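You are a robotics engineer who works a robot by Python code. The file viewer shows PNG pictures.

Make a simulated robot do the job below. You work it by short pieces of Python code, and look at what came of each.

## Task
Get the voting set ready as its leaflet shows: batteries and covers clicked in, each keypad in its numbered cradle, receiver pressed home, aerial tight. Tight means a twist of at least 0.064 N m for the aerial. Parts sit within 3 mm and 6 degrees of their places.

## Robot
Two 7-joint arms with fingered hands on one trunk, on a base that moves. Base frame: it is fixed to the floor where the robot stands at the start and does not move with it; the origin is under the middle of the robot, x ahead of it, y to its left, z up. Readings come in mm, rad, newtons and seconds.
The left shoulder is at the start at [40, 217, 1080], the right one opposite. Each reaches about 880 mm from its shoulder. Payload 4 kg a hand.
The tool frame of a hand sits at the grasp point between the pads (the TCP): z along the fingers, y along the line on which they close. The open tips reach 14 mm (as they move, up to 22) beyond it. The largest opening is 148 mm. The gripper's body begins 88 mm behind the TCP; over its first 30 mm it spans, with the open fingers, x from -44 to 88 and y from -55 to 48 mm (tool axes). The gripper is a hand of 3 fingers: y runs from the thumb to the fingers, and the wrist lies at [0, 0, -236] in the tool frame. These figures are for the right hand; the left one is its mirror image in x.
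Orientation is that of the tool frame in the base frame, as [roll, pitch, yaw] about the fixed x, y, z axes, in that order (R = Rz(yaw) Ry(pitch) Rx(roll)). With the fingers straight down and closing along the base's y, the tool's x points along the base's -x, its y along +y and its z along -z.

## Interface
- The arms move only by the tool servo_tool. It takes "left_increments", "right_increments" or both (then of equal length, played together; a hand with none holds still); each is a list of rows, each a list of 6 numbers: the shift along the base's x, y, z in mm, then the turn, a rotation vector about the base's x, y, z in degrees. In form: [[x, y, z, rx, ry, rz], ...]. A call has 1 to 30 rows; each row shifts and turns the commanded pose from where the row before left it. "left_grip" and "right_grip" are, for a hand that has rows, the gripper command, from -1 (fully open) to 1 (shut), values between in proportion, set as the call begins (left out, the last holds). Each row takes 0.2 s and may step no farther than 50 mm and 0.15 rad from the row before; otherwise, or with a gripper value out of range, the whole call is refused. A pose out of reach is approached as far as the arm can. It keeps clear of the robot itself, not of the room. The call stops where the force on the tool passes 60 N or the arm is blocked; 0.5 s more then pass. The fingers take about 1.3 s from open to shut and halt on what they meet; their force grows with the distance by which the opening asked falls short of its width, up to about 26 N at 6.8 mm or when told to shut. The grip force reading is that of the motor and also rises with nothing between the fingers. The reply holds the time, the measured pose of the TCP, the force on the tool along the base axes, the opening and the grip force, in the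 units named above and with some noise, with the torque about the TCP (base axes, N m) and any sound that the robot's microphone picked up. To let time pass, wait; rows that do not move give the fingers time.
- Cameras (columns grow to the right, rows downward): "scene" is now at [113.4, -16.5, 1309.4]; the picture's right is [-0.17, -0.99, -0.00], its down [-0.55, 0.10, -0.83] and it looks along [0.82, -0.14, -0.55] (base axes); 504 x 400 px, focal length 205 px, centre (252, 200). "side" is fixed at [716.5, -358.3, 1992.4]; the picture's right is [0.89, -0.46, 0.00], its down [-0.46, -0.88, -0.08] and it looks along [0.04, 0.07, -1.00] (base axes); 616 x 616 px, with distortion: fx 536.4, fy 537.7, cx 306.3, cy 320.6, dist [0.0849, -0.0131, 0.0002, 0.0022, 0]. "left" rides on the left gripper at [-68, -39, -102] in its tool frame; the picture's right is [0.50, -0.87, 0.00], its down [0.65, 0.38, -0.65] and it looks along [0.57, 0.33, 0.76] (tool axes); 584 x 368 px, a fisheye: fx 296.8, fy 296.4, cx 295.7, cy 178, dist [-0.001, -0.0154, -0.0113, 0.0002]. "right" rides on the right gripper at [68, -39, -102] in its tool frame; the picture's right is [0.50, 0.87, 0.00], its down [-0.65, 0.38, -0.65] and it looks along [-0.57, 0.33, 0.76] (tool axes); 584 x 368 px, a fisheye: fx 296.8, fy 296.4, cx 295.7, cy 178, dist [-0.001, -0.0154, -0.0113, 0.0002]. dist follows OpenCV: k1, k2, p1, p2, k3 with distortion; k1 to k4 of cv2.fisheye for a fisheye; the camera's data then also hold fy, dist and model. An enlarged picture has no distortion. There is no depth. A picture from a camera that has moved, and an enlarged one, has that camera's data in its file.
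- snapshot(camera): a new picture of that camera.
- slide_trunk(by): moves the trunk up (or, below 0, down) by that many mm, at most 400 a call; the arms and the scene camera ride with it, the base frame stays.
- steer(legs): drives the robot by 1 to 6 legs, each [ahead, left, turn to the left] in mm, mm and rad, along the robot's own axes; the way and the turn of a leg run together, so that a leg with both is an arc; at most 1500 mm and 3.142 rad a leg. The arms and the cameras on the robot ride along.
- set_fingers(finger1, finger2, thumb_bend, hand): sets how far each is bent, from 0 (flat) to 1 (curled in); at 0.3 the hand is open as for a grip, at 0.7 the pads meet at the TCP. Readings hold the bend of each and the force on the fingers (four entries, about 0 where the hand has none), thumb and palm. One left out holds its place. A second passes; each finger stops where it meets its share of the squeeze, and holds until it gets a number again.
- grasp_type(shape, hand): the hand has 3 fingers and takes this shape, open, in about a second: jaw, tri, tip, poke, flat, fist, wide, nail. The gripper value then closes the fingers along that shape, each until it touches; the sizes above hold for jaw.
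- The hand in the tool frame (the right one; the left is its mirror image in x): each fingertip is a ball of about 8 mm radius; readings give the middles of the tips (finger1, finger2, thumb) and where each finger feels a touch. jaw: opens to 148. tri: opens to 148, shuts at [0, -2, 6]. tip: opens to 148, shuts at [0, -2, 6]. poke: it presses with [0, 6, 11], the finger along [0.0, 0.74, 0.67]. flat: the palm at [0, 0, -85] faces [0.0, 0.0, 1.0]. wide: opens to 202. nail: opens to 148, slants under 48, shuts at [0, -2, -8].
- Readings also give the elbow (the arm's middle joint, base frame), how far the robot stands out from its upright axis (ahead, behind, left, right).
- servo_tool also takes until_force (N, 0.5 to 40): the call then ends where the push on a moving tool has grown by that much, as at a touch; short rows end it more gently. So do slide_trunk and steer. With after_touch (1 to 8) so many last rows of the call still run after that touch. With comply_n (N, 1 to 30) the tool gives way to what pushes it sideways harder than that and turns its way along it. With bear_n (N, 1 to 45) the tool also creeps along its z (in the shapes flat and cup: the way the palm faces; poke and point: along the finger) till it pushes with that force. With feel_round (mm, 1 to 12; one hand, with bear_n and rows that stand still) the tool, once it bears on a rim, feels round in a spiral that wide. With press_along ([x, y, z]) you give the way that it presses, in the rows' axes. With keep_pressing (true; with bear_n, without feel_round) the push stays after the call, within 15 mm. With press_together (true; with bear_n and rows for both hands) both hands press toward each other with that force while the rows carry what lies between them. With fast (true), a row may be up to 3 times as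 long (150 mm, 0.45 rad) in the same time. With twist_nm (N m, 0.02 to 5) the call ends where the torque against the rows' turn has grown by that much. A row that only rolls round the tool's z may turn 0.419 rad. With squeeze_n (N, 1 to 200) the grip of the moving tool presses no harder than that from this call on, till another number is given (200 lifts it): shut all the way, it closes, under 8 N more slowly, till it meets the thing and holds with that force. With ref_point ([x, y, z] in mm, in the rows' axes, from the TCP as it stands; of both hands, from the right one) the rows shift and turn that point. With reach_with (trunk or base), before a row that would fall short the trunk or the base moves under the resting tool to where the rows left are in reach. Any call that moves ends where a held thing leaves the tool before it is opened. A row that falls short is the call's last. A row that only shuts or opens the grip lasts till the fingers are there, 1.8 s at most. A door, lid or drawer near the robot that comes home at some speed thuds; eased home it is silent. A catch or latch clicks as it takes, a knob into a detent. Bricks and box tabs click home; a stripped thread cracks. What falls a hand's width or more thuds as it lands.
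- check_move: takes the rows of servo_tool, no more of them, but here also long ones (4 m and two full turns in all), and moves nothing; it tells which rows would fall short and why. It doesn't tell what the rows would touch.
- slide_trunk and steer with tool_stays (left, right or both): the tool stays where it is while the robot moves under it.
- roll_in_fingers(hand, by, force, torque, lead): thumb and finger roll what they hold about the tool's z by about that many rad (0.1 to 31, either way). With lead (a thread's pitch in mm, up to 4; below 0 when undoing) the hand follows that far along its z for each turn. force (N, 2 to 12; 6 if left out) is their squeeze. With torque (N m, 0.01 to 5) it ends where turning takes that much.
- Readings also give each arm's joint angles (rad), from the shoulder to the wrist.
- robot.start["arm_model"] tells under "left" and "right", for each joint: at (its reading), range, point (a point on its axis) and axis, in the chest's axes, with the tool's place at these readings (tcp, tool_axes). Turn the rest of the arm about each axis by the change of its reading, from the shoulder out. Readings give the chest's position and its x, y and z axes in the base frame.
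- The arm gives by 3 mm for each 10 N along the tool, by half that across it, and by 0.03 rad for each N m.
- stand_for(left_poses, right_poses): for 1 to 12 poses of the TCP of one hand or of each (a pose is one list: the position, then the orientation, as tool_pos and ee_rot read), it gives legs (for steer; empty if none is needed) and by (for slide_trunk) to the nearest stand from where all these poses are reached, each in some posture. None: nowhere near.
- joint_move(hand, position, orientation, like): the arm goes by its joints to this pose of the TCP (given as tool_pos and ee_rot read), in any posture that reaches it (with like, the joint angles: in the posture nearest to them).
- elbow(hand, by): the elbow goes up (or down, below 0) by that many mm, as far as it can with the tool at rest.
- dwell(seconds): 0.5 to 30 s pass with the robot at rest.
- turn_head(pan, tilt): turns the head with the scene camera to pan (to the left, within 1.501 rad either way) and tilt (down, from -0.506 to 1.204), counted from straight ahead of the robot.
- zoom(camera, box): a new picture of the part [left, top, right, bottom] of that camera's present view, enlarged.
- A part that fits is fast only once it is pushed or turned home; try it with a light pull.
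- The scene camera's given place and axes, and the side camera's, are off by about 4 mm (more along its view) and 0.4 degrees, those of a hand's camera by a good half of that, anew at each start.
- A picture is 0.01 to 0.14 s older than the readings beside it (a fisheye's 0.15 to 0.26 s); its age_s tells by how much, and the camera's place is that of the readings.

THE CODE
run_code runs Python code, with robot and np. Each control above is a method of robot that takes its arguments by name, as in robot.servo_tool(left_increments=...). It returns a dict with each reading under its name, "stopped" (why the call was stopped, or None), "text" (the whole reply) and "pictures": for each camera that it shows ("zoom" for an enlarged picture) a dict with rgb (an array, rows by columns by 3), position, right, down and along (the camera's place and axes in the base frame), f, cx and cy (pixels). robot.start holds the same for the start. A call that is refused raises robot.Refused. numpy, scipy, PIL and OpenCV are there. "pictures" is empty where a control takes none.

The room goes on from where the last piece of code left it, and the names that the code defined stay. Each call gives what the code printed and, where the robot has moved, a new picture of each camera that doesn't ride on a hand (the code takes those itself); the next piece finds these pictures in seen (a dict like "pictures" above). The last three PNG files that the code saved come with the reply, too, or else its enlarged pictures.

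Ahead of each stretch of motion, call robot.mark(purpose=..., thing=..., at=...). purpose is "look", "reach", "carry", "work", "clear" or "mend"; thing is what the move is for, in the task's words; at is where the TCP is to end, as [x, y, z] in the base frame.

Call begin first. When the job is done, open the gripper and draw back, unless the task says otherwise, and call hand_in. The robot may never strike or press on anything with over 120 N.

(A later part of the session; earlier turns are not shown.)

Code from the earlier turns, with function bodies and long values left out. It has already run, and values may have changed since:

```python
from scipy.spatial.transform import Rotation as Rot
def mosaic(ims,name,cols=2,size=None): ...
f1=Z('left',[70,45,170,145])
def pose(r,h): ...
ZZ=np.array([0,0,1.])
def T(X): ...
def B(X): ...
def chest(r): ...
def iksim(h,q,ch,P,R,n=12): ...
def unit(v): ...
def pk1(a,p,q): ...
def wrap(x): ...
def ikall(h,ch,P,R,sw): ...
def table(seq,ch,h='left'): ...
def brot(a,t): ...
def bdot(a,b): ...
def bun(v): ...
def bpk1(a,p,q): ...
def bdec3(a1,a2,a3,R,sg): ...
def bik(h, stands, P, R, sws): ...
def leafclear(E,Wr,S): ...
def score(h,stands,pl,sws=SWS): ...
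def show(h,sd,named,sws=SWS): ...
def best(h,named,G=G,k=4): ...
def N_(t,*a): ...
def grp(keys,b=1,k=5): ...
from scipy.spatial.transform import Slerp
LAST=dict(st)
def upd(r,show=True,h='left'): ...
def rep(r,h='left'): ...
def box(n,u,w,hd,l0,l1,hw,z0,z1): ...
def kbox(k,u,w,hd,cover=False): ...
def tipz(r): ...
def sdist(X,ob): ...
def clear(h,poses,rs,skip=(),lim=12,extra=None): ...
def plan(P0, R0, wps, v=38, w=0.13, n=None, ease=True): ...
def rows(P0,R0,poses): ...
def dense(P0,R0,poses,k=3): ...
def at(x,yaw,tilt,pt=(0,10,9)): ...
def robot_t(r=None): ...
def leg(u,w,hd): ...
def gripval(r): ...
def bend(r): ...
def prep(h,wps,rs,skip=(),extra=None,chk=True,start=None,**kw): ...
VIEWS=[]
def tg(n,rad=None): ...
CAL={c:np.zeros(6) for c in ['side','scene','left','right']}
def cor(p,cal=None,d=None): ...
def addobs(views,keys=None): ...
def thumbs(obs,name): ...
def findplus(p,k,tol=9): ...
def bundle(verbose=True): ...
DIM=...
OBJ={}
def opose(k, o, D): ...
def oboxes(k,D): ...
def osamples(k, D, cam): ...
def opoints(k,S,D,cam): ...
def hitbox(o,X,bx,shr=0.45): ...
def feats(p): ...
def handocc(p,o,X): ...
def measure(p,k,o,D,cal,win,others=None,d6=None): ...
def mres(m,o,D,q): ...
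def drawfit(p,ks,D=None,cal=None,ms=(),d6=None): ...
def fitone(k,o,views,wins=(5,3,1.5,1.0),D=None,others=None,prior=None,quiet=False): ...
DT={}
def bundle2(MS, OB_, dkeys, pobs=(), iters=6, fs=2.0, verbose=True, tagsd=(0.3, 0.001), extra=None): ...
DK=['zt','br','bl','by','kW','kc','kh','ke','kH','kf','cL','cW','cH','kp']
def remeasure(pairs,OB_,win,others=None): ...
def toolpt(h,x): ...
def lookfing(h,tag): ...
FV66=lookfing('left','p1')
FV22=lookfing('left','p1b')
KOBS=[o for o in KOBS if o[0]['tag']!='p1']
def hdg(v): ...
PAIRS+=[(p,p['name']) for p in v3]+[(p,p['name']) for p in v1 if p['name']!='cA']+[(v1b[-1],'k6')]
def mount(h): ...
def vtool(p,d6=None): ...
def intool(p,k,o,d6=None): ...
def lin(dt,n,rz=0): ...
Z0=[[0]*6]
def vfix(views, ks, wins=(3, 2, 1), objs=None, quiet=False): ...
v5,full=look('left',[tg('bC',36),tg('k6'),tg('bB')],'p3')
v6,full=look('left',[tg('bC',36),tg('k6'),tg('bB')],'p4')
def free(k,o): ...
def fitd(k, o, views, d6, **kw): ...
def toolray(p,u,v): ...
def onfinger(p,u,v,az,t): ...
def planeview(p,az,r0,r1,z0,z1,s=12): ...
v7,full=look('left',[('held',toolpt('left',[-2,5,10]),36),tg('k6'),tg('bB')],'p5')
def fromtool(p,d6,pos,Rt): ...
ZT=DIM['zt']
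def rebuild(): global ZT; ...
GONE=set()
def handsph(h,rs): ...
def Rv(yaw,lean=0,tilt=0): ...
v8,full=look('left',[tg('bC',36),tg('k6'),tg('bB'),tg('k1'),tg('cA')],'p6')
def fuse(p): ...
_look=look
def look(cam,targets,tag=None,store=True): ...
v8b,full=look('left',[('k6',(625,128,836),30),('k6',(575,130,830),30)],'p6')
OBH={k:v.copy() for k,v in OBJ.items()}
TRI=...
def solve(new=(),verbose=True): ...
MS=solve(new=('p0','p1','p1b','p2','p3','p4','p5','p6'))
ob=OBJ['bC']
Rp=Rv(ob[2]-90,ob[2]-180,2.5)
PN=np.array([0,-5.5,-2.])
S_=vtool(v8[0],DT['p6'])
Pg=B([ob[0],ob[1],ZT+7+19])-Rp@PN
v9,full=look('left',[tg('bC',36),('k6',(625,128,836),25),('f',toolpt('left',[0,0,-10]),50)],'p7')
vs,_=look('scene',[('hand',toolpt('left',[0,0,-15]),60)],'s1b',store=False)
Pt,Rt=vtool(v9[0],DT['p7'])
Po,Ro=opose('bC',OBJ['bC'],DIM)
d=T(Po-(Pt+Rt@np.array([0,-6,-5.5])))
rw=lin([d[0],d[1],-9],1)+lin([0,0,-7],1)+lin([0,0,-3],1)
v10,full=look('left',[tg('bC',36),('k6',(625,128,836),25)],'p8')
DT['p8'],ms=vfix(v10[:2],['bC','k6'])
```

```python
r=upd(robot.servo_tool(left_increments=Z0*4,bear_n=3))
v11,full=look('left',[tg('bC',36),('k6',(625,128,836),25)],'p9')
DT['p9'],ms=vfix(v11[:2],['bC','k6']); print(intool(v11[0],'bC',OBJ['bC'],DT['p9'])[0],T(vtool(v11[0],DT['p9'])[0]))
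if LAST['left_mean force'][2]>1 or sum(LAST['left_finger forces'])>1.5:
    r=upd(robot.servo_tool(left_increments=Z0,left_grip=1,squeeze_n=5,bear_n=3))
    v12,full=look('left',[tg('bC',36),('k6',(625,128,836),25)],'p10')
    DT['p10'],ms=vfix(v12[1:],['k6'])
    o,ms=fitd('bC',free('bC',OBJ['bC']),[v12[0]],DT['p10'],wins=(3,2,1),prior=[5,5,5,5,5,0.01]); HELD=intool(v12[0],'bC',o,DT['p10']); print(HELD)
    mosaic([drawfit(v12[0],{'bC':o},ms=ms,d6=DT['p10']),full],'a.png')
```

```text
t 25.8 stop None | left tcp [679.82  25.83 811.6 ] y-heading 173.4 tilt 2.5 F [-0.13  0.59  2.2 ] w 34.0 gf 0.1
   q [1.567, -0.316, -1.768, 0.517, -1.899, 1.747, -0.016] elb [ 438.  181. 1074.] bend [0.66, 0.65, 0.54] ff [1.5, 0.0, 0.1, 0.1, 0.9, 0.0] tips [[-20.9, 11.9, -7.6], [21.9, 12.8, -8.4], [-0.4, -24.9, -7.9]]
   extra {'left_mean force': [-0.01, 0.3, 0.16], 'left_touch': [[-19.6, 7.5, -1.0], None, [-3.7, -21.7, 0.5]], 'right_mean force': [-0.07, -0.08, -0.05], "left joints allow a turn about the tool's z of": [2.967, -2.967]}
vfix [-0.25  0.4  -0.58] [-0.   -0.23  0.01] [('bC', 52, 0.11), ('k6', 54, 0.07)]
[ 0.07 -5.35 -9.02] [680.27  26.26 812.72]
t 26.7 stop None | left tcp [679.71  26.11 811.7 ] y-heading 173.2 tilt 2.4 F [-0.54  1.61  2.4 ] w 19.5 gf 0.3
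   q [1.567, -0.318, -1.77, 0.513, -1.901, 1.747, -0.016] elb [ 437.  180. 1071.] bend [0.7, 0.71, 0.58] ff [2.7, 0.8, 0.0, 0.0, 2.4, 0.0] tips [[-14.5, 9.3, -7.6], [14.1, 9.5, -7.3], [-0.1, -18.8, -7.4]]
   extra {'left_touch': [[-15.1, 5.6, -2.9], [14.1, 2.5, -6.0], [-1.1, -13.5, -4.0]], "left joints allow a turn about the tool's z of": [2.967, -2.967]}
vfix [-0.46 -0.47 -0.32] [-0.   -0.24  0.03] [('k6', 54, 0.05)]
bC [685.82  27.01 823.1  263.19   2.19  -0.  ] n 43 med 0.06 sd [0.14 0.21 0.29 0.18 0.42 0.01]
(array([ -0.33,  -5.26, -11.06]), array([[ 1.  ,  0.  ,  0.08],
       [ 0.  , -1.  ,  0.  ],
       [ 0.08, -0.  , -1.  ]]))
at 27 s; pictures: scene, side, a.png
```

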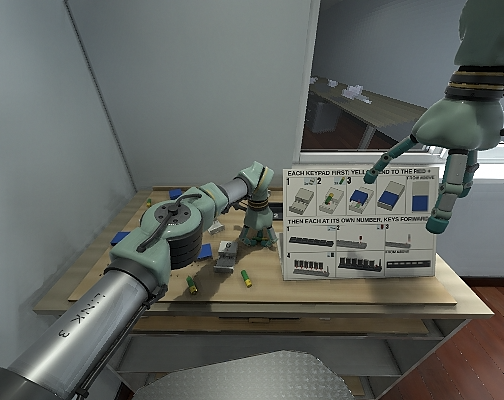

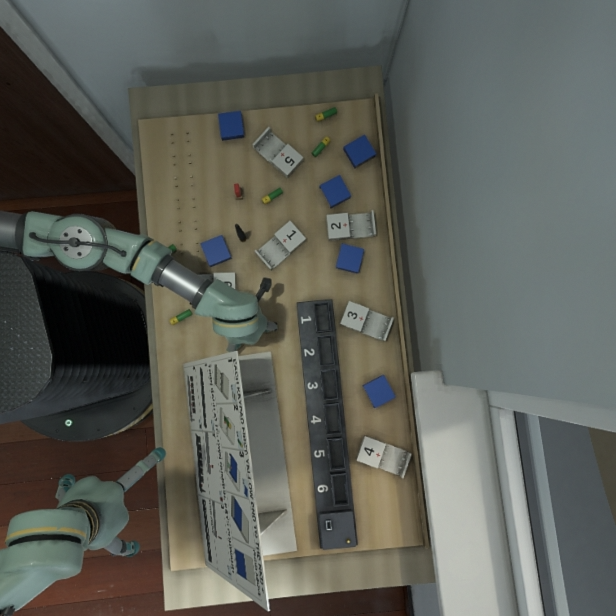

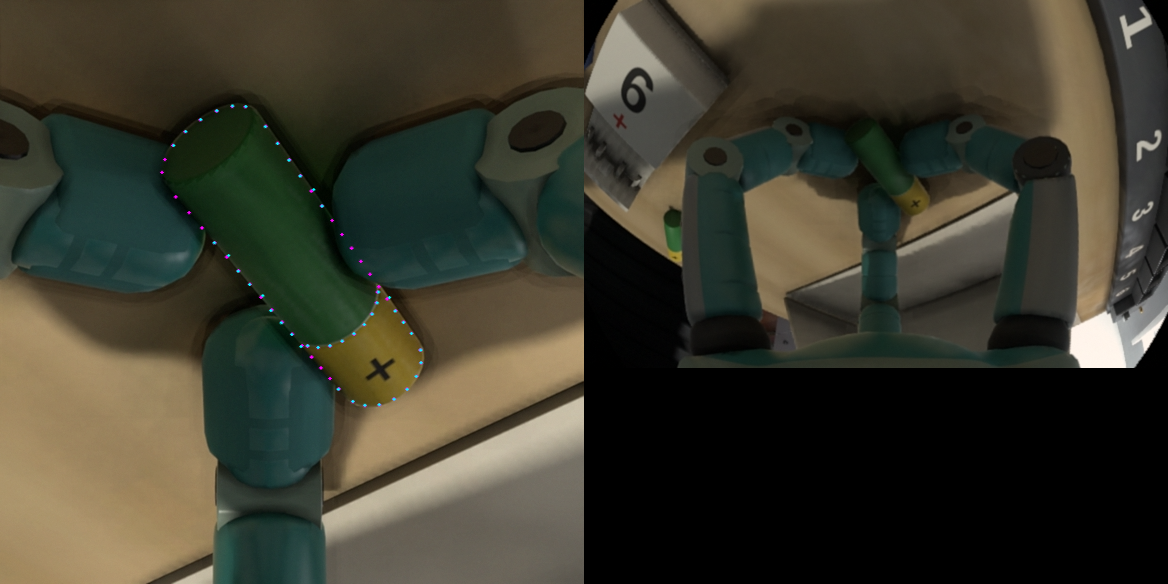

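```python
TRI+=[(v9[0],'bC','bC2'),(v9[1],'k6','k6'),(v10[0],'bC','bC2'),(v10[1],'k6','k6'),(v11[0],'bC','bC2'),(v11[1],'k6','k6')]
def solve(new=(),verbose=True):
    ex={'zt':(811.7,0.3)}
    def meas(win,pre=()):
        MS=[]
        for p,k,i in TRI:
            if p['tag'] in pre:
                o,ms=fitone(k,OBH[i],[p],wins=(3,2,1),quiet=True,prior=[8,8,3]); m=ms[0] if ms else None
            else: m=measure(p,k,OBH[i],DIM,CAL,win,None,DT.get(p['tag']))
            if m: m['id']=i; MS.append(m)
        return MS
    if new: bundle2(meas(0.8,new),OBH,DK,KOBS,fs=8,verbose=False,iters=4,tagsd=(0.6,.001),extra=ex)
    MS=meas(0.8); bundle2(MS,OBH,DK,KOBS,fs=2.5,iters=4,tagsd=(0.6,.001),verbose=verbose,extra=ex); return MS
MS=solve()
for k in OBJ: OBJ[k]=OBH[k].copy()
OBJ['bC']=OBH['bC2'].copy(); GONE.add('bC'); rebuild()
robot.mark(purpose='carry',thing='battery for keypad 6',at=[float(x) for x in B([589,128,835])])
r=upd(robot.servo_tool(left_increments=lin([0,0,16],2)+lin([0,3,14],1)))
v13,full=look('left',[('held',toolpt('left',[0,-5,-8]),34),('k6',(625,128,836),25)],'p11')
DT['p11'],ms=vfix(v13[1:],['k6'])
HELD=(HELD[0]+[0,0,3],HELD[1]); o0=fromtool(v13[0],DT['p11'],*HELD)
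o,ms=fitd('bC',o0,[v13[0]],DT['p11'],wins=(3,2,1),prior=[5,5,5,5,5,0.01]); HELD=intool(v13[0],'bC',o,DT['p11']); print(o-o0,HELD)
mosaic([drawfit(v13[0],{'bC':o},ms=ms,d6=DT['p11']),full],'a.png')
```

```text
side [ 1.21  2.19 -1.13] [ 0.02 -0.01 -0.08] +- [1.56 1.27 2.18] [0.06 0.07 0.1 ]
scene [-2.53  3.04 -4.14] [ 0.17  0.19 -0.03] +- [1.06 0.71 1.36] [0.05 0.09 0.07]
left [ 0.24 -1.16 -2.21] [ 0.13  0.27 -0.19] +- [0.3  0.31 0.46] [0.04 0.06 0.08]
right [0. 0. 0.] [0. 0. 0.] +- [2.2 2.2 3.5] [0.23 0.23 0.23]
{'zt': (811.77, 0.3), 'br': (6.94, 0.02), 'bl': (48.73, 0.1), 'by': (8.48, 0.03), 'kW': (26.94, 0.05), 'kc': (26.0, 0.06), 'kh': (73.07, 0.15), 'ke': (30.95, 0.08), 'kH': (22.5, 0.08), 'kf': (4.67, 0.09), 'cL': (25.64, 0.06), 'cW': (26.98, 0.06), 'cH': (16.83, 0.1), 'kp': (34.43, 0.08)} cost 353
{'p0': ([0.73, 0.22, -0.52], [-0.0, 0.08, -0.08]), 'p1': ([-1.01, 0.44, -0.13], [-0.03, 0.14, 0.04]), 'p1b': ([-0.4, -0.68, 0.33], [-0.02, -0.03, 0.03]), 'p2': ([0.55, 0.64, 0.51], [0.01, -0.04, 0.01]), 'p3': ([0.16, -0.32, -0.11], [0.03, -0.04, -0.04]), 'p4': ([-0.29, -0.2, 0.47], [0.0, 0.02, -0.03]), 'p5': ([0.36, 0.1, -0.68], [0.02, 0.02, 0.03]), 'p6': ([-0.32, -0.17, 0.15], [0.0, 0.03, 0.06]), 'p7': ([0.29, -0.17, 0.23], [-0.0, -0.05, -0.03]), 'p8': ([0.13, -0.27, -0.06], [-0.0, -0.05, -0.02]), 'p9': ([-0.18, 0.33, -0.25], [0.0, -0.06, 0.03]), 's0': ([-0.12, -0.18, 0.14], [0.01, -0.01, -0.02]), 's1': ([0.06, 0.25, -0.17], [-0.01, 0.01, 0.02])}
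t 28.0 stop None | left tcp [680.18  26.83 839.6 ] y-heading 173.2 tilt 2.5 F [-0.26  0.11 -0.3 ] w 17.0 gf 4.6
   q [1.618, -0.305, -1.765, 0.538, -1.887, 1.791, -0.026] elb [ 439.  181. 1091.] bend [0.73, 0.72, 0.57] ff [2.7, 1.9, 0.0, 0.1, 4.5, 0.0] tips [[-10.6, 7.6, -8.9], [12.0, 8.0, -8.7], [-0.1, -18.8, -7.4]]
   extra {'left_touch': [[-11.8, 0.7, -7.8], [11.8, 2.8, -8.2], [-0.5, -13.5, -7.3]], "left joints allow a turn about the tool's z of": [2.967, -3.142]}
vfix [-0.49 -1.4   0.74] [ 0.01 -0.09 -0.01] [('k6', 67, 0.04)]
bC [686.12  26.87 846.05 -99.59   4.82  -0.14] n 37 med 0.03 sd [0.14 0.23 0.31 0.17 0.39 0.01]
[ 0.4  -0.96 -0.3  -2.67  2.7   0.  ] (array([ 0.56, -5.77, -7.73]), array([[ 0.99,  0.05,  0.13],
       [ 0.05, -1.  ,  0.01],
       [ 0.13, -0.  , -0.99]]))
at 28 s; pictures: scene, side, a.png
```

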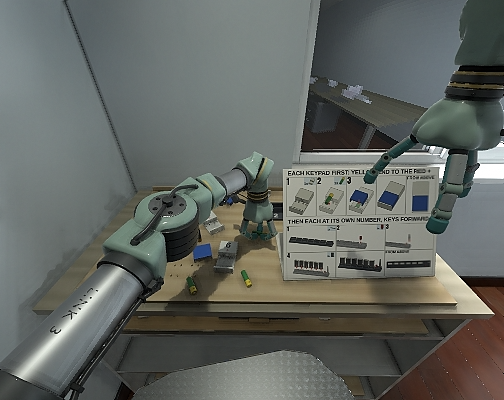

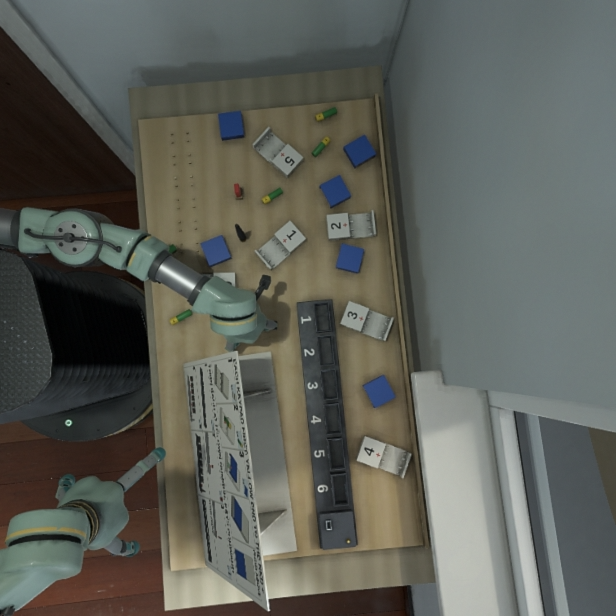

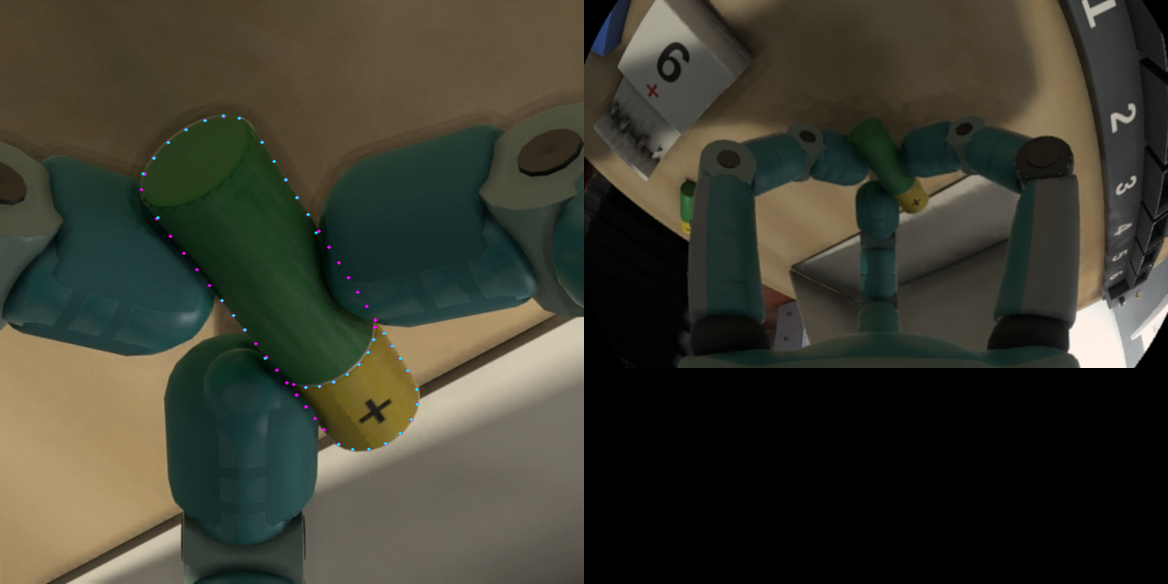

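```python
print('r24.6',onfinger(v9[2],58,160,150,8.4),onfinger(v9[2],529,152,270,8.4))
print('thumb',onfinger(v13[0],549,152,270,8.4),'f1',onfinger(full,807-584,136,150,8.4),'M',onfinger(full,729-584,159,150,10.5),onfinger(full,1043-584,159,270,10.5))
print('jaw r82',onfinger({**f1,'cam':'left'},337,318,150,8.4),'r65',onfinger(FV66[0],229,313,150,8.4),onfinger(FV22[2],270,339,270,8.4),'r26',onfinger(FV22[0],136,198,150,8.4))
def fingerpts(r,z):
    # two-link guess from tip (r,z): slant by shape
    nail=np.clip((6-z)/14,0,1); sl=np.radians((1-nail)*np.interp(r,[8,26,65,82],[45,38,0,-11])+nail*np.interp(r,[8,25],[80,74]))
    Tp=np.array([r,z]); a=np.array([-np.sin(sl),np.cos(sl)]); J=Tp-23*a; Bp=np.array([33,-90.]); L1,L2=52.,34.; d=min(np.linalg.norm(J-Bp),L1+L2-.01); e=unit(J-Bp)
    x=(L1*L1-L2*L2+d*d)/(2*d); M=Bp+e*x+np.array([e[1],-e[0]])*np.sqrt(max(L1*L1-x*x,0)); return Tp,a,J,M,Bp
for r_,z_ in [(24.6,-7.8),(18.8,-7.4),(13,-8.9),(26,6),(65,6),(82,6)]: print(r_,fingerpts(r_,z_)[2:4])
def handsph(h,rs):
    sx=-1 if h=='left' else 1; S=[]
    for d,r in zip([(sx*.866,.5),(-sx*.866,.5),(0,-1)],rs):
        r,z=(r,6.) if np.isscalar(r) else r
        d=np.array(d); Tp,a,J,M,Bp=fingerpts(r,z)
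        for x,rad in [(Tp,8),(Tp-4*a,10.2),(Tp-9*a,10.2),(Tp-14*a,10.2),(J,10.3),((J+M)/2,10),(M,13),(M*.66+Bp*.34,11),(M*.33+Bp*.67,11)]: S.append((*(d*x[0]),x[1],rad))
        S.append((*(d*28),-106,22))
    S+=[(0,0,-122,44),(0,0,-165,33),(0,0,-200,40),(0,0,-236,52),(sx*76,-44,-112,20),(sx*58,-33,-128,16)]
    return np.array(S)
def curf(h): return [(np.hypot(*t[:2]),t[2]) for t in LAST[h+'_fingertips']]
def handocc(p,o,X):
    m=np.zeros(len(X),bool)
    for h in ('left','right'):
        s=p.get('state')
        if not s: continue
        P,R=pose(s,h); S=handsph(h,[(np.hypot(*t[:2]),t[2]) for t in s[h+'_fingertips']])
        if p['cam']==h: S=S[(S[:,3]<15)]
        C=P+S[:,:3]@R.T; d=X-o; L=np.linalg.norm(d,axis=1); d=d/L[:,None]; t=d@(C-o).T
        ds=np.linalg.norm((C-o)[None]-t[...,None]*d[:,None],axis=2); m|=((ds<S[:,3]+0.5)&(t>0)&(t<L[:,None]+3)).any(1)
    return m
def kbox(k,u,w,hd,cover=False):
    box(k+'h',u,w,hd,26,73,27,ZT,ZT+22.5); box(k+'e',u,w,hd,-31,-26,27,ZT,ZT+22.5); box(k+'f',u,w,hd,-26,26,27,ZT,ZT+(22.5 if cover else 4.7))
    box(k+'p1',u,w,hd,18,26,23,ZT,ZT+14); box(k+'p2',u,w,hd,-26,-18,23,ZT,ZT+14)
rebuild()
def batpose(k,held,hgt,alpha,off=-0.5,ok=None):
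    # tool pose that puts the held battery level over keypad k, its underside hgt over the floor; alpha: lean toward the thumb
    Pk,Rk=opose(k,OBJ[k] if ok is None else ok,DIM); pos,Rb=held; ax=Rb[:,0]; dn=unit(ZZ-ax*ax[2]); ty=unit(np.cross(dn,ax)); ty*=np.sign(ty[1])
    g=dn*np.cos(np.radians(alpha))-ty*np.sin(np.radians(alpha))
    A=np.array([ax,np.cross(-g,ax),-g]).T; R=Rk@A.T; return Pk+Rk@[off,0,DIM['kf']+DIM['br']+hgt]-R@pos,R
for al in (0,10,15,20,25):
    for hg in (8,10,12,14,16):
        print(al,hg,{k:v[0] for k,v in clear('left',[batpose('k6',HELD,hg,al)],curf('left'),lim=4).items()})
```

```text
r24.6 [ 45.34 -15.18] [ 45.99 -13.97]
thumb [ 39.48 -14.23] f1 [ 35.08 -15.22] M [ 54.31 -43.18] [ 57.   -45.32]
jaw r82 [ 78.65 -15.53] r65 [ 71.84 -15.03] [ 65.2  -16.26] r26 [41.55 -9.34]
24.6 (array([ 46.67, -14.28]), array([ 60.  , -45.56]))
18.8 (array([ 40.98, -13.48]), array([ 56.62, -43.67]))
13 (array([ 35.52, -13.59]), array([ 53.72, -42.31]))
26 (array([ 40.16, -12.12]), array([ 54.82, -42.8 ]))
65 (array([ 65., -17.]), array([ 67.31, -50.92]))
82 (array([ 77.61, -16.58]), array([ 61.6 , -46.57]))
0 8 {'k6h': -5.3, 'k6e': -10.2, 'k6p1': -0.3, 'k6p2': -4.0}
0 10 {'k6h': -3.5, 'k6e': -9.2, 'k6p1': 1.6, 'k6p2': -2.0}
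0 12 {'k6h': -1.7, 'k6e': -7.2, 'k6p1': 3.6, 'k6p2': -0.1}
0 14 {'k6h': 0.3, 'k6e': -5.3, 'k6p2': 1.9}
0 16 {'k6h': 2.2, 'k6e': -3.5, 'k6p2': 3.8}
10 8 {'k6h': -2.5, 'k6e': -7.2, 'k6f': 2.3, 'k6p1': 2.0, 'k6p2': -1.4}
10 10 {'k6h': -0.6, 'k6e': -5.8, 'k6p1': 3.9, 'k6p2': 0.5}
10 12 {'k6h': 1.3, 'k6e': -4.0, 'k6p2': 2.5}
10 14 {'k6h': 2.9, 'k6e': -2.1}
10 16 {'k6e': -0.2}
15 8 {'k6h': -1.1, 'k6e': -6.0, 'k6f': 0.9, 'k6p1': 3.1, 'k6p2': -0.2}
15 10 {'k6h': 0.7, 'k6e': -4.3, 'k6f': 2.9, 'k6p2': 1.7}
15 12 {'k6h': 2.3, 'k6e': -2.4, 'k6p2': 3.7}
15 14 {'k6e': -0.5}
15 16 {'k6e': 1.5}
20 8 {'table': 2.4, 'k6h': 0.1, 'k6e': -4.6, 'k6f': -1.4, 'k6p2': 1.0}
20 10 {'k6h': 1.7, 'k6e': -2.7, 'k6f': 0.6, 'k6p2': 3.0}
20 12 {'k6h': 3.4, 'k6e': -0.8, 'k6f': 2.6}
20 14 {'k6e': 1.1}
20 16 {'k6e': 3.1}
25 8 {'table': -0.6, 'k6h': 1.0, 'k6e': -3.1, 'k6f': -3.7, 'k6p2': 2.2}
25 10 {'table': 1.4, 'k6h': 2.6, 'k6e': -1.2, 'k6f': -1.7}
25 12 {'table': 3.4, 'k6e': 0.8, 'k6f': 0.3}
25 14 {'k6e': 2.7, 'k6f': 2.3}
25 16 {}
at 28 s; pictures: none, as the robot has not moved
```

```python
def heldsph(held): return np.array([(*(held[0]+held[1][:,0]*x),7) for x in (-18,-9,0,9,18)])
Pg,Rg=batpose('k6',HELD,27,20); S_=vtool(v13[0],DT['p11'])
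mid=(B([635,85,ZT+62]),Slerp([0,1],Rot.from_matrix([S_[1],Rg]))(0.55).as_matrix())
rw=prep('left',[mid,(Pg+[0,0,14],Rg),(Pg,Rg)],curf('left'),extra=heldsph(HELD),start=S_,v=25,w=0.14)
q,ep,er,pts=iksim('left',LAST['left_joint angles'],chest(LAST),Pg,Rg); print(q,ep,pts[3],pts[5])
```

```text
15 rows; clear {'leaf': (17.9, 0, 33), 'k6h': (11.2, 44, 40), 'k6e': (10.8, 44, 36)}
  chk: every row is in reach
[ 1.45  0.39 -1.44  1.64 -2.05  1.55  2.16] 2.7570179793297653e-13 [ 402.87  428.88 1041.7 ] [ 564.72  202.28 1064.77]
at 28 s; pictures: scene, side
```

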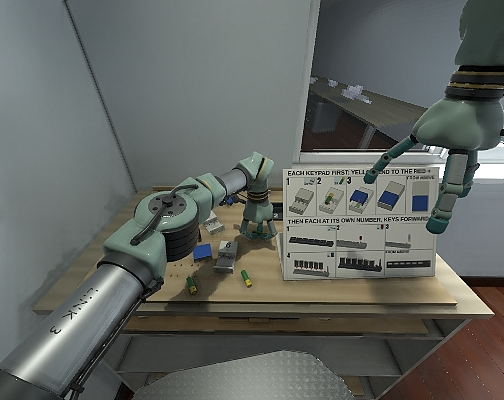

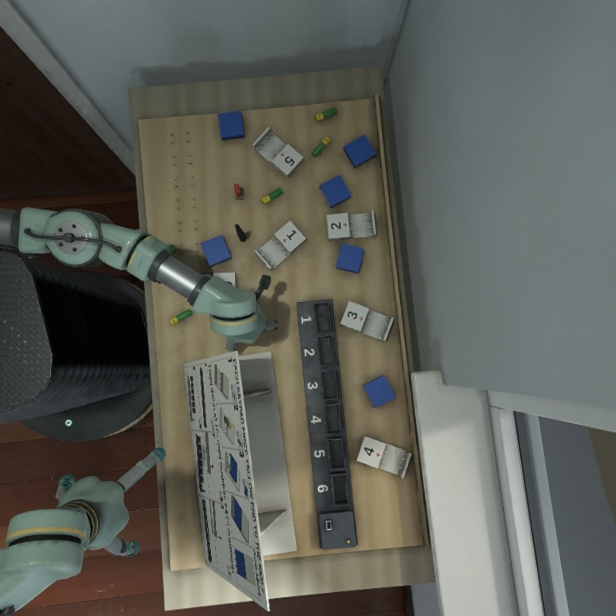

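```python
r=upd(robot.servo_tool(left_increments=rw+Z0))
def kpt(k,x,y,z): P,R=opose(k,OBJ[k],DIM); return T(P+R@[x,y,z])
v14,full=look('left',[('held',toolpt('left',HELD[0]),34),('k6',kpt('k6',45,0,20),36),('k6',kpt('k6',-15,0,10),38),tg('cA'),tg('bB')],'p12')
DT['p12'],ms1=vfix(v14[1:],[p['name'] for p in v14[1:]])
o0=fromtool(v14[0],DT['p12'],*HELD)
o,ms=fitd('bC',o0,[v14[0]],DT['p12'],wins=(3,2,1),prior=[5,5,5,5,5,0.01]); HELD=intool(v14[0],'bC',o,DT['p12']); print(o-o0,HELD)
def rel(k,kk,o):
    Pk,Rk=opose(k,OBJ[k],DIM); Po,Ro=opose(kk,o,DIM); return Rk.T@(Po-Pk),Rot.from_matrix(Rk.T@Ro).as_euler('ZYX',degrees=True)
print('rel',rel('k6','bC',o))
mosaic([drawfit(v14[0],{'bC':o},ms=ms,d6=DT['p12'])]+[drawfit(p,{p['name']:OBJ[p['name']]},ms=ms1,d6=DT['p12']) for p in v14[1:]]+[full],'a.png',cols=3)
```

```text
t 32.2 stop None | left tcp [587.35 121.55 846.3 ] y-heading 268.7 tilt 21.0 F [-0.07 -0.35 -0.9 ] w 17.4 gf 5.3
   q [1.424, 0.389, -1.386, 1.658, -2.094, 1.616, 2.149] elb [ 402.  430. 1036.] bend [0.73, 0.72, 0.57] ff [3.1, 2.3, 0.0, 0.0, 5.4, 0.0] tips [[-10.6, 7.6, -8.9], [11.8, 7.1, -8.9], [-0.1, -18.8, -7.4]]
   extra {'left_touch': [[-11.5, 0.7, -8.5], [12.4, 0.0, -8.7], [-0.1, -12.6, -7.1]], "left joints allow a turn about the tool's z of": [5.236, -1.222]}
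vfix [ 1.1  -0.02 -1.05] [-0.03 -0.01  0.04] [('k6', 32, 0.09), ('k6', 40, 0.11), ('cA', 20, 0.06), ('bB', 53, 0.05)]
bC [586.88 131.33 852.58  -4.83   0.26 -19.81] n 36 med 0.04 sd [0.25 0.22 0.24 0.27 0.35 0.01]
[-0.27  0.51 -0.   -0.38 -0.25  0.  ] (array([ 0.3 , -6.24, -7.93]), array([[ 0.99,  0.06,  0.13],
       [ 0.06, -1.  ,  0.01],
       [ 0.13, -0.  , -0.99]]))
rel (array([-2.52,  2.84, 40.82]), array([ -0.63,   0.26, -19.81]))
at 32 s; pictures: scene, side, a.png
```

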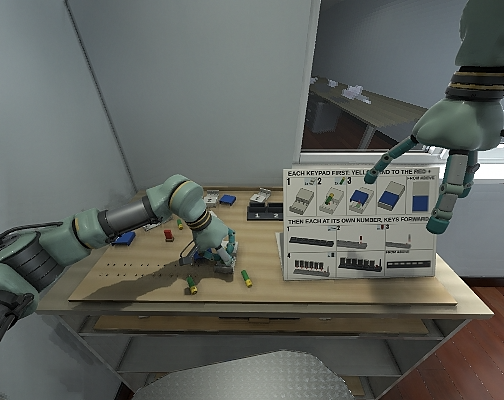

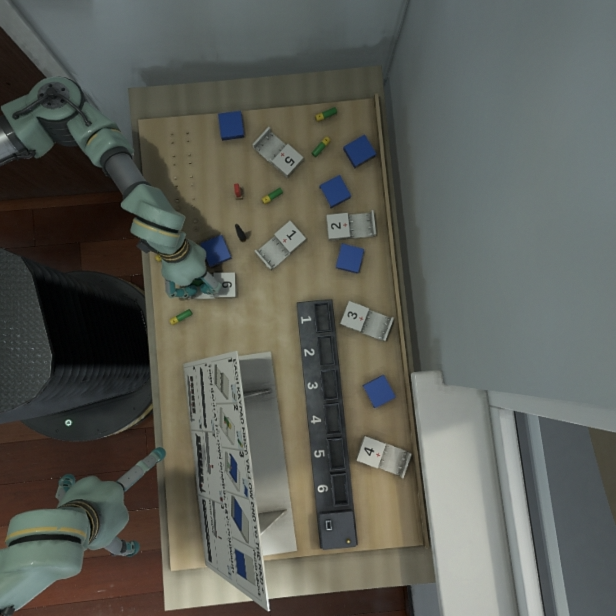

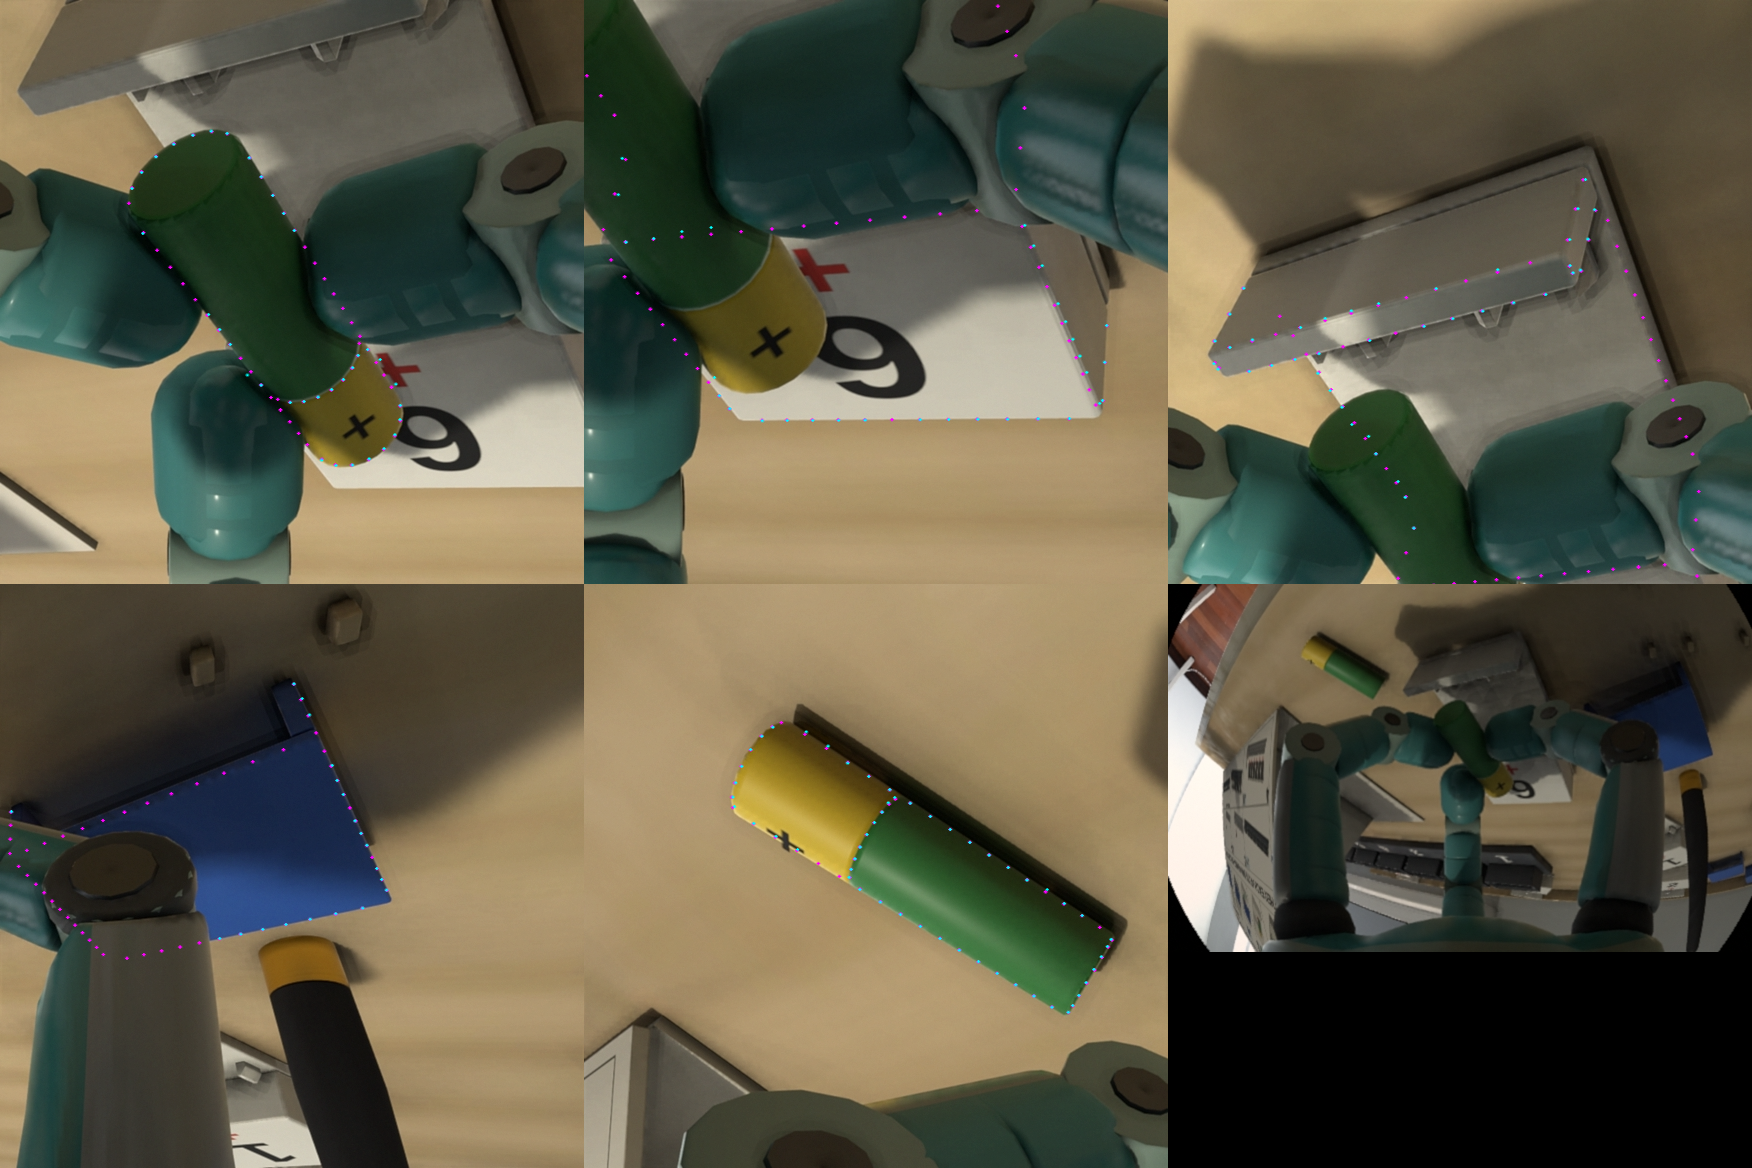

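```python
def kmove(k,dk,n,rot=None,about=None,h='left'):
    Pk,Rk=opose(k,OBJ[k],DIM); v=Rk@np.array(dk,float); rv=np.zeros(3) if rot is None else Rk@np.array(rot,float)
    if about is not None: v=v-np.cross(np.radians(rv),pose(LAST,h)[1]@about)
    return [[float(x) for x in np.r_[v/n,rv/n]] for i in range(n)]
def measure_bat(k,b,tag,extra=(),show=True):
    global HELD
    vs,full=look('left',[('held',toolpt('left',HELD[0]),34),(k,kpt(k,45,0,20),36),(k,kpt(k,-15,0,10),38)]+[tg2(e) for e in extra],tag)
    objs={n:v for n,v in OBJ.items() if n not in GONE}; objs[b]=fromtool(vs[0],None,*HELD)
    DT[tag],ms1=vfix(vs[1:],[p['name'] for p in vs[1:]],objs=objs)
    o0=fromtool(vs[0],DT[tag],*HELD)
    o,ms=fitd(b,o0,[vs[0]],DT[tag],wins=(3,2,1),prior=[5,5,5,5,5,0.01],quiet=True); HELD=intool(vs[0],b,o,DT[tag]); rp,ra=rel(k,b,o); print('held',HELD[0],HELD[1][:,0],'n',len(ms[0]['S']),'rel',rp,ra)
    if show: mosaic([drawfit(vs[0],{b:o},ms=ms,d6=DT[tag])]+[drawfit(p,{k:OBJ[k]},ms=ms1,d6=DT[tag]) for p in vs[1:3]],'a.png',cols=3)
    return rp,ra,vs
def tg2(n):
    o=OBJ[n]
    if n[0]=='k': return (n,kpt(n,21,0,15),60)
    return (n,(o[0],o[1],ZT+8),32 if n[0]=='b' else 42)
r=upd(robot.servo_tool(left_increments=kmove('k6',[2.0,-2.8,-8.5],2,rot=[0,0,0.6],about=HELD[0])+Z0))
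rp,ra,vs=measure_bat('k6','bC','p13',['bB','cA'])
```

```text
t 33.1 stop None | left tcp [590.98 118.69 839.2 ] y-heading 269.4 tilt 21.0 F [ 0.09 -0.5   0.3 ] w 17.4 gf 5.5
   q [1.408, 0.379, -1.391, 1.649, -2.114, 1.6, 2.168] elb [ 405.  427. 1029.] bend [0.73, 0.72, 0.57] ff [3.1, 2.3, 0.1, 0.1, 5.4, 0.0] tips [[-10.6, 7.6, -8.9], [11.8, 7.1, -8.9], [-0.1, -18.8, -7.4]]
   extra {'left_touch': [[-11.6, 0.1, -8.4], [12.1, 0.8, -8.4], [0.3, -13.3, -6.7]], "left joints allow a turn about the tool's z of": [5.236, -1.222]}
vfix [ 0.72  0.08 -1.57] [-0.11  0.09  0.02] [('k6', 29, 0.06), ('k6', 36, 0.08), ('bB', 54, 0.07), ('cA', 25, 0.05)]
held [ 0.46 -6.2  -7.76] [0.99 0.06 0.12] n 30 rel [ 0.37 -0.45 32.71] [  0.13  -0.17 -19.69]
at 33 s; pictures: scene, side, a.png
```

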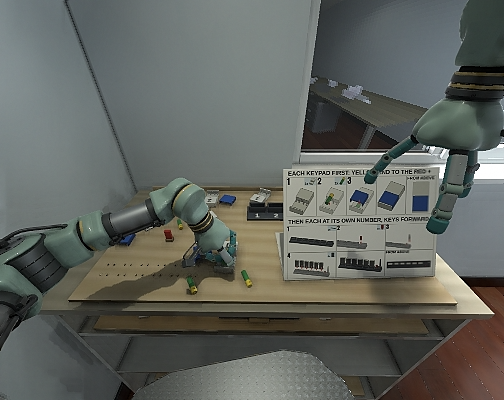

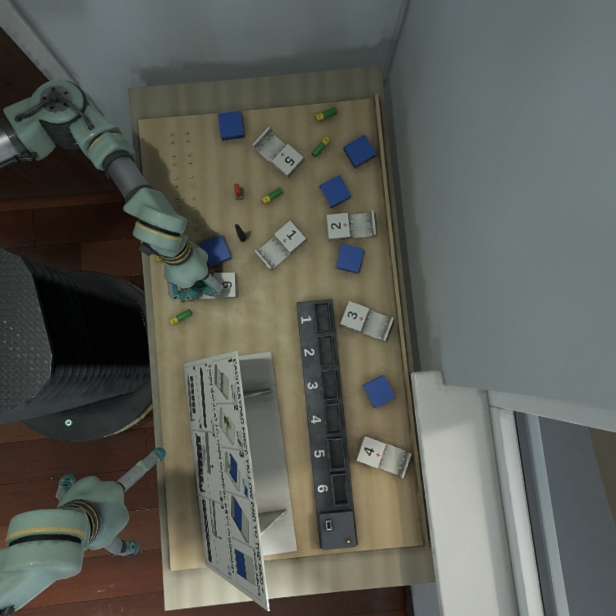

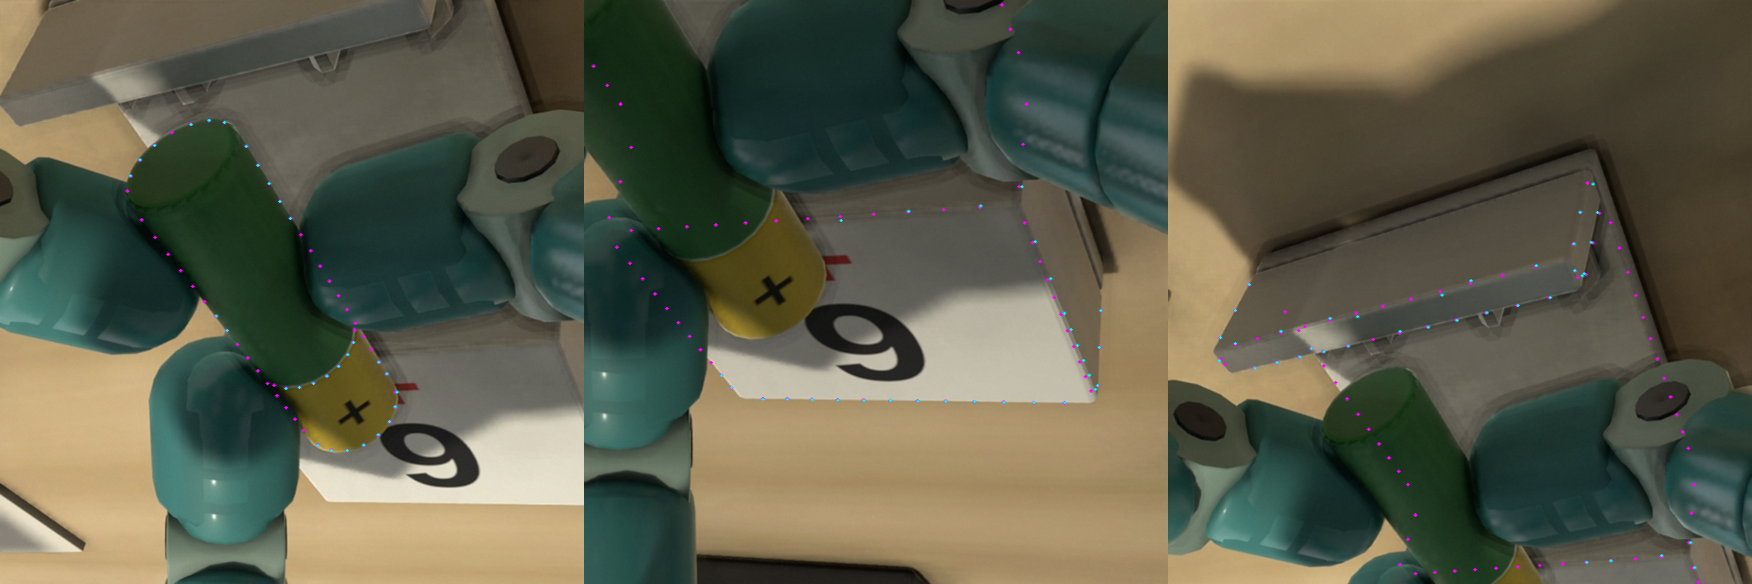

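```python
rw=kmove('k6',[-0.85,0.45,-1.5],1)+kmove('k6',[0,0,-8],8)
r=upd(robot.servo_tool(left_increments=rw,until_force=2.0))
rp,ra,vs=measure_bat('k6','bC','p14',['bB','cA'])
```

```text
t 35.3 stop None | left tcp [588.65 119.38 829.8 ] y-heading 269.3 tilt 21.1 F [ 0.52 -0.22 -0.2 ] w 17.2 gf 5.1
   q [1.393, 0.382, -1.395, 1.655, -2.124, 1.588, 2.171] elb [ 402.  429. 1024.] bend [0.73, 0.72, 0.57] ff [3.1, 2.5, 0.0, 0.0, 5.6, 0.1] tips [[-10.6, 7.6, -8.9], [11.8, 7.1, -8.9], [0.2, -19.1, -9.5]]
   extra {'left_touch': [[-11.1, -0.1, -7.6], [12.2, 1.8, -7.6], [-0.2, -13.5, -6.8]], "left joints allow a turn about the tool's z of": [5.236, -1.222]}
vfix [-2.97 -0.47  0.78] [ 0.01 -1.11  0.14] [('k6', 25, 0.07), ('k6', 26, 0.21), ('bB', 44, 0.15), ('cA', 13, 0.32)]
held [ 0.31 -6.48 -7.94] [0.99 0.04 0.12] n 27 rel [-0.6  -0.78 22.83] [  2.18  -0.13 -19.1 ]
at 35 s; pictures: scene, side, a.png
```

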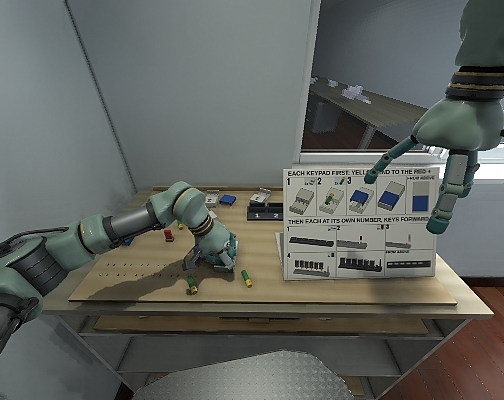

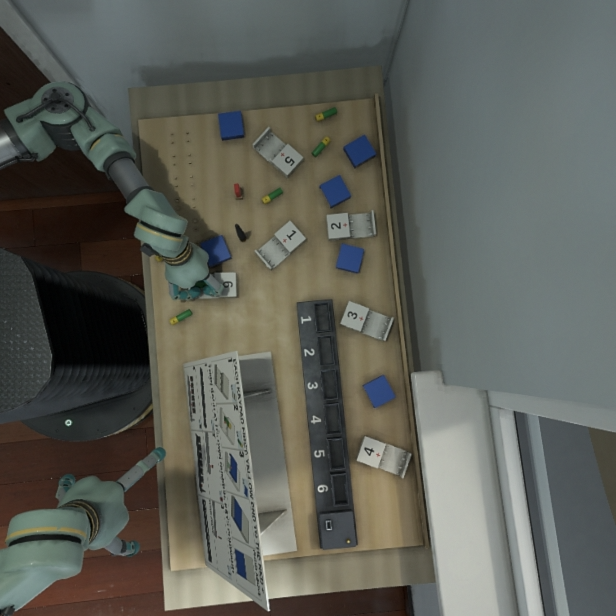

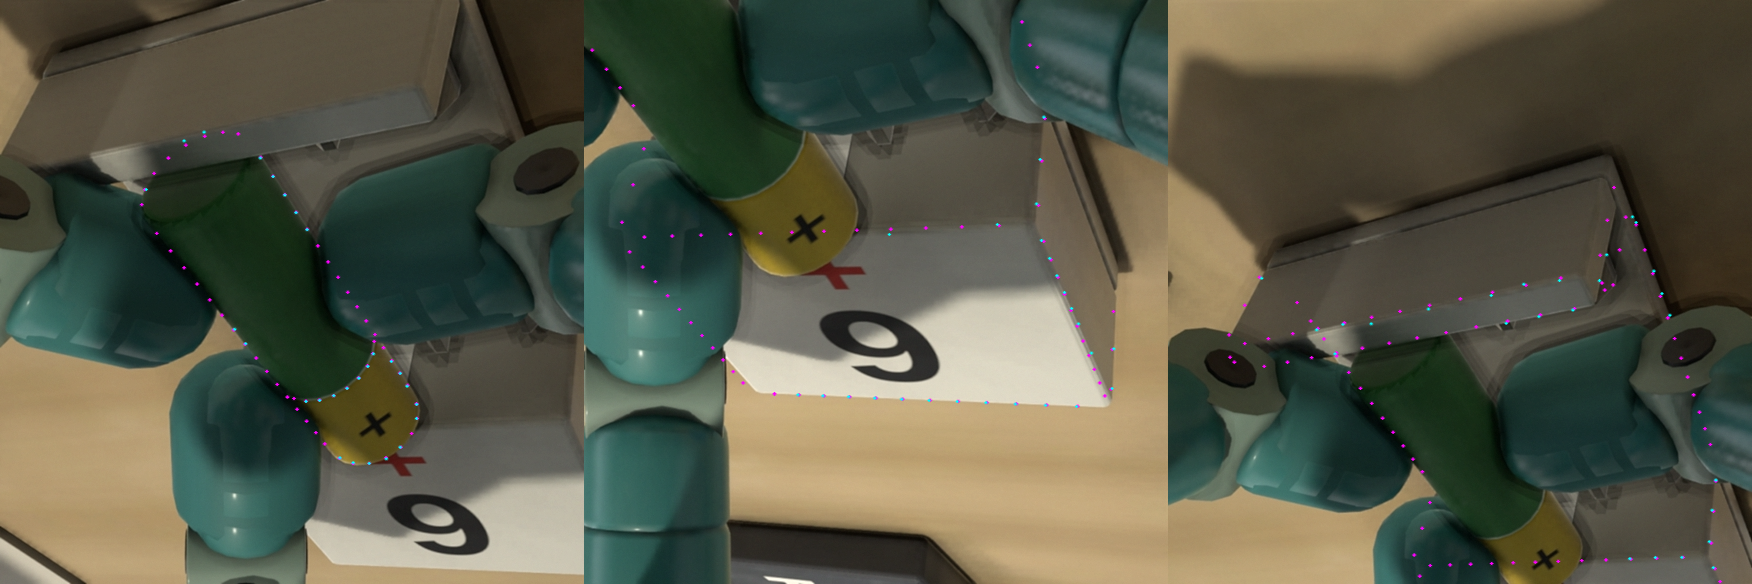

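```python
tag='p14'; objs={n:v for n,v in OBJ.items() if n not in GONE}
DT[tag],_=vfix(vs[3:],[p['name'] for p in vs[3:]],objs=objs)
ob_=fromtool(vs[0],DT[tag],*HELD)
ok,ms=fitd('k6',OBJ['k6'],vs[:3],DT[tag],wins=(3,2,1),others={'bC':ob_}); print(ok-OBJ['k6'])
(sk,),_=look('side',[tg2('k6')],'side0'); ok2,ms2=fitone('k6',OBJ['k6'],[sk],wins=(3,2,1)); print(ok2-OBJ['k6'])
OBJ['k6']=ok; print(rel('k6','bC',ob_))
mosaic([drawfit(p,{'k6':ok},ms=ms,d6=DT[tag]) for p in vs[1:3]]+[drawfit(sk,{'k6':ok2},ms=ms2)],'a.png',cols=3)
```

```text
vfix [1.22 0.53 0.2 ] [-0.    0.05  0.09] [('bB', 51, 0.04), ('cA', 21, 0.03)]
k6 [591.22 128.48 355.96] n 96 med 0.09 sd [0.04 0.05 0.06]
[2.04 0.16 0.16]
k6 [591.16 128.06 356.23] n 41 med 0.13 sd [0.07 0.11 0.12]
[ 1.98 -0.26  0.42]
(array([-1.57,  0.56, 23.42]), array([  1.06,  -0.05, -19.74]))
at 35 s; pictures: a.png
```

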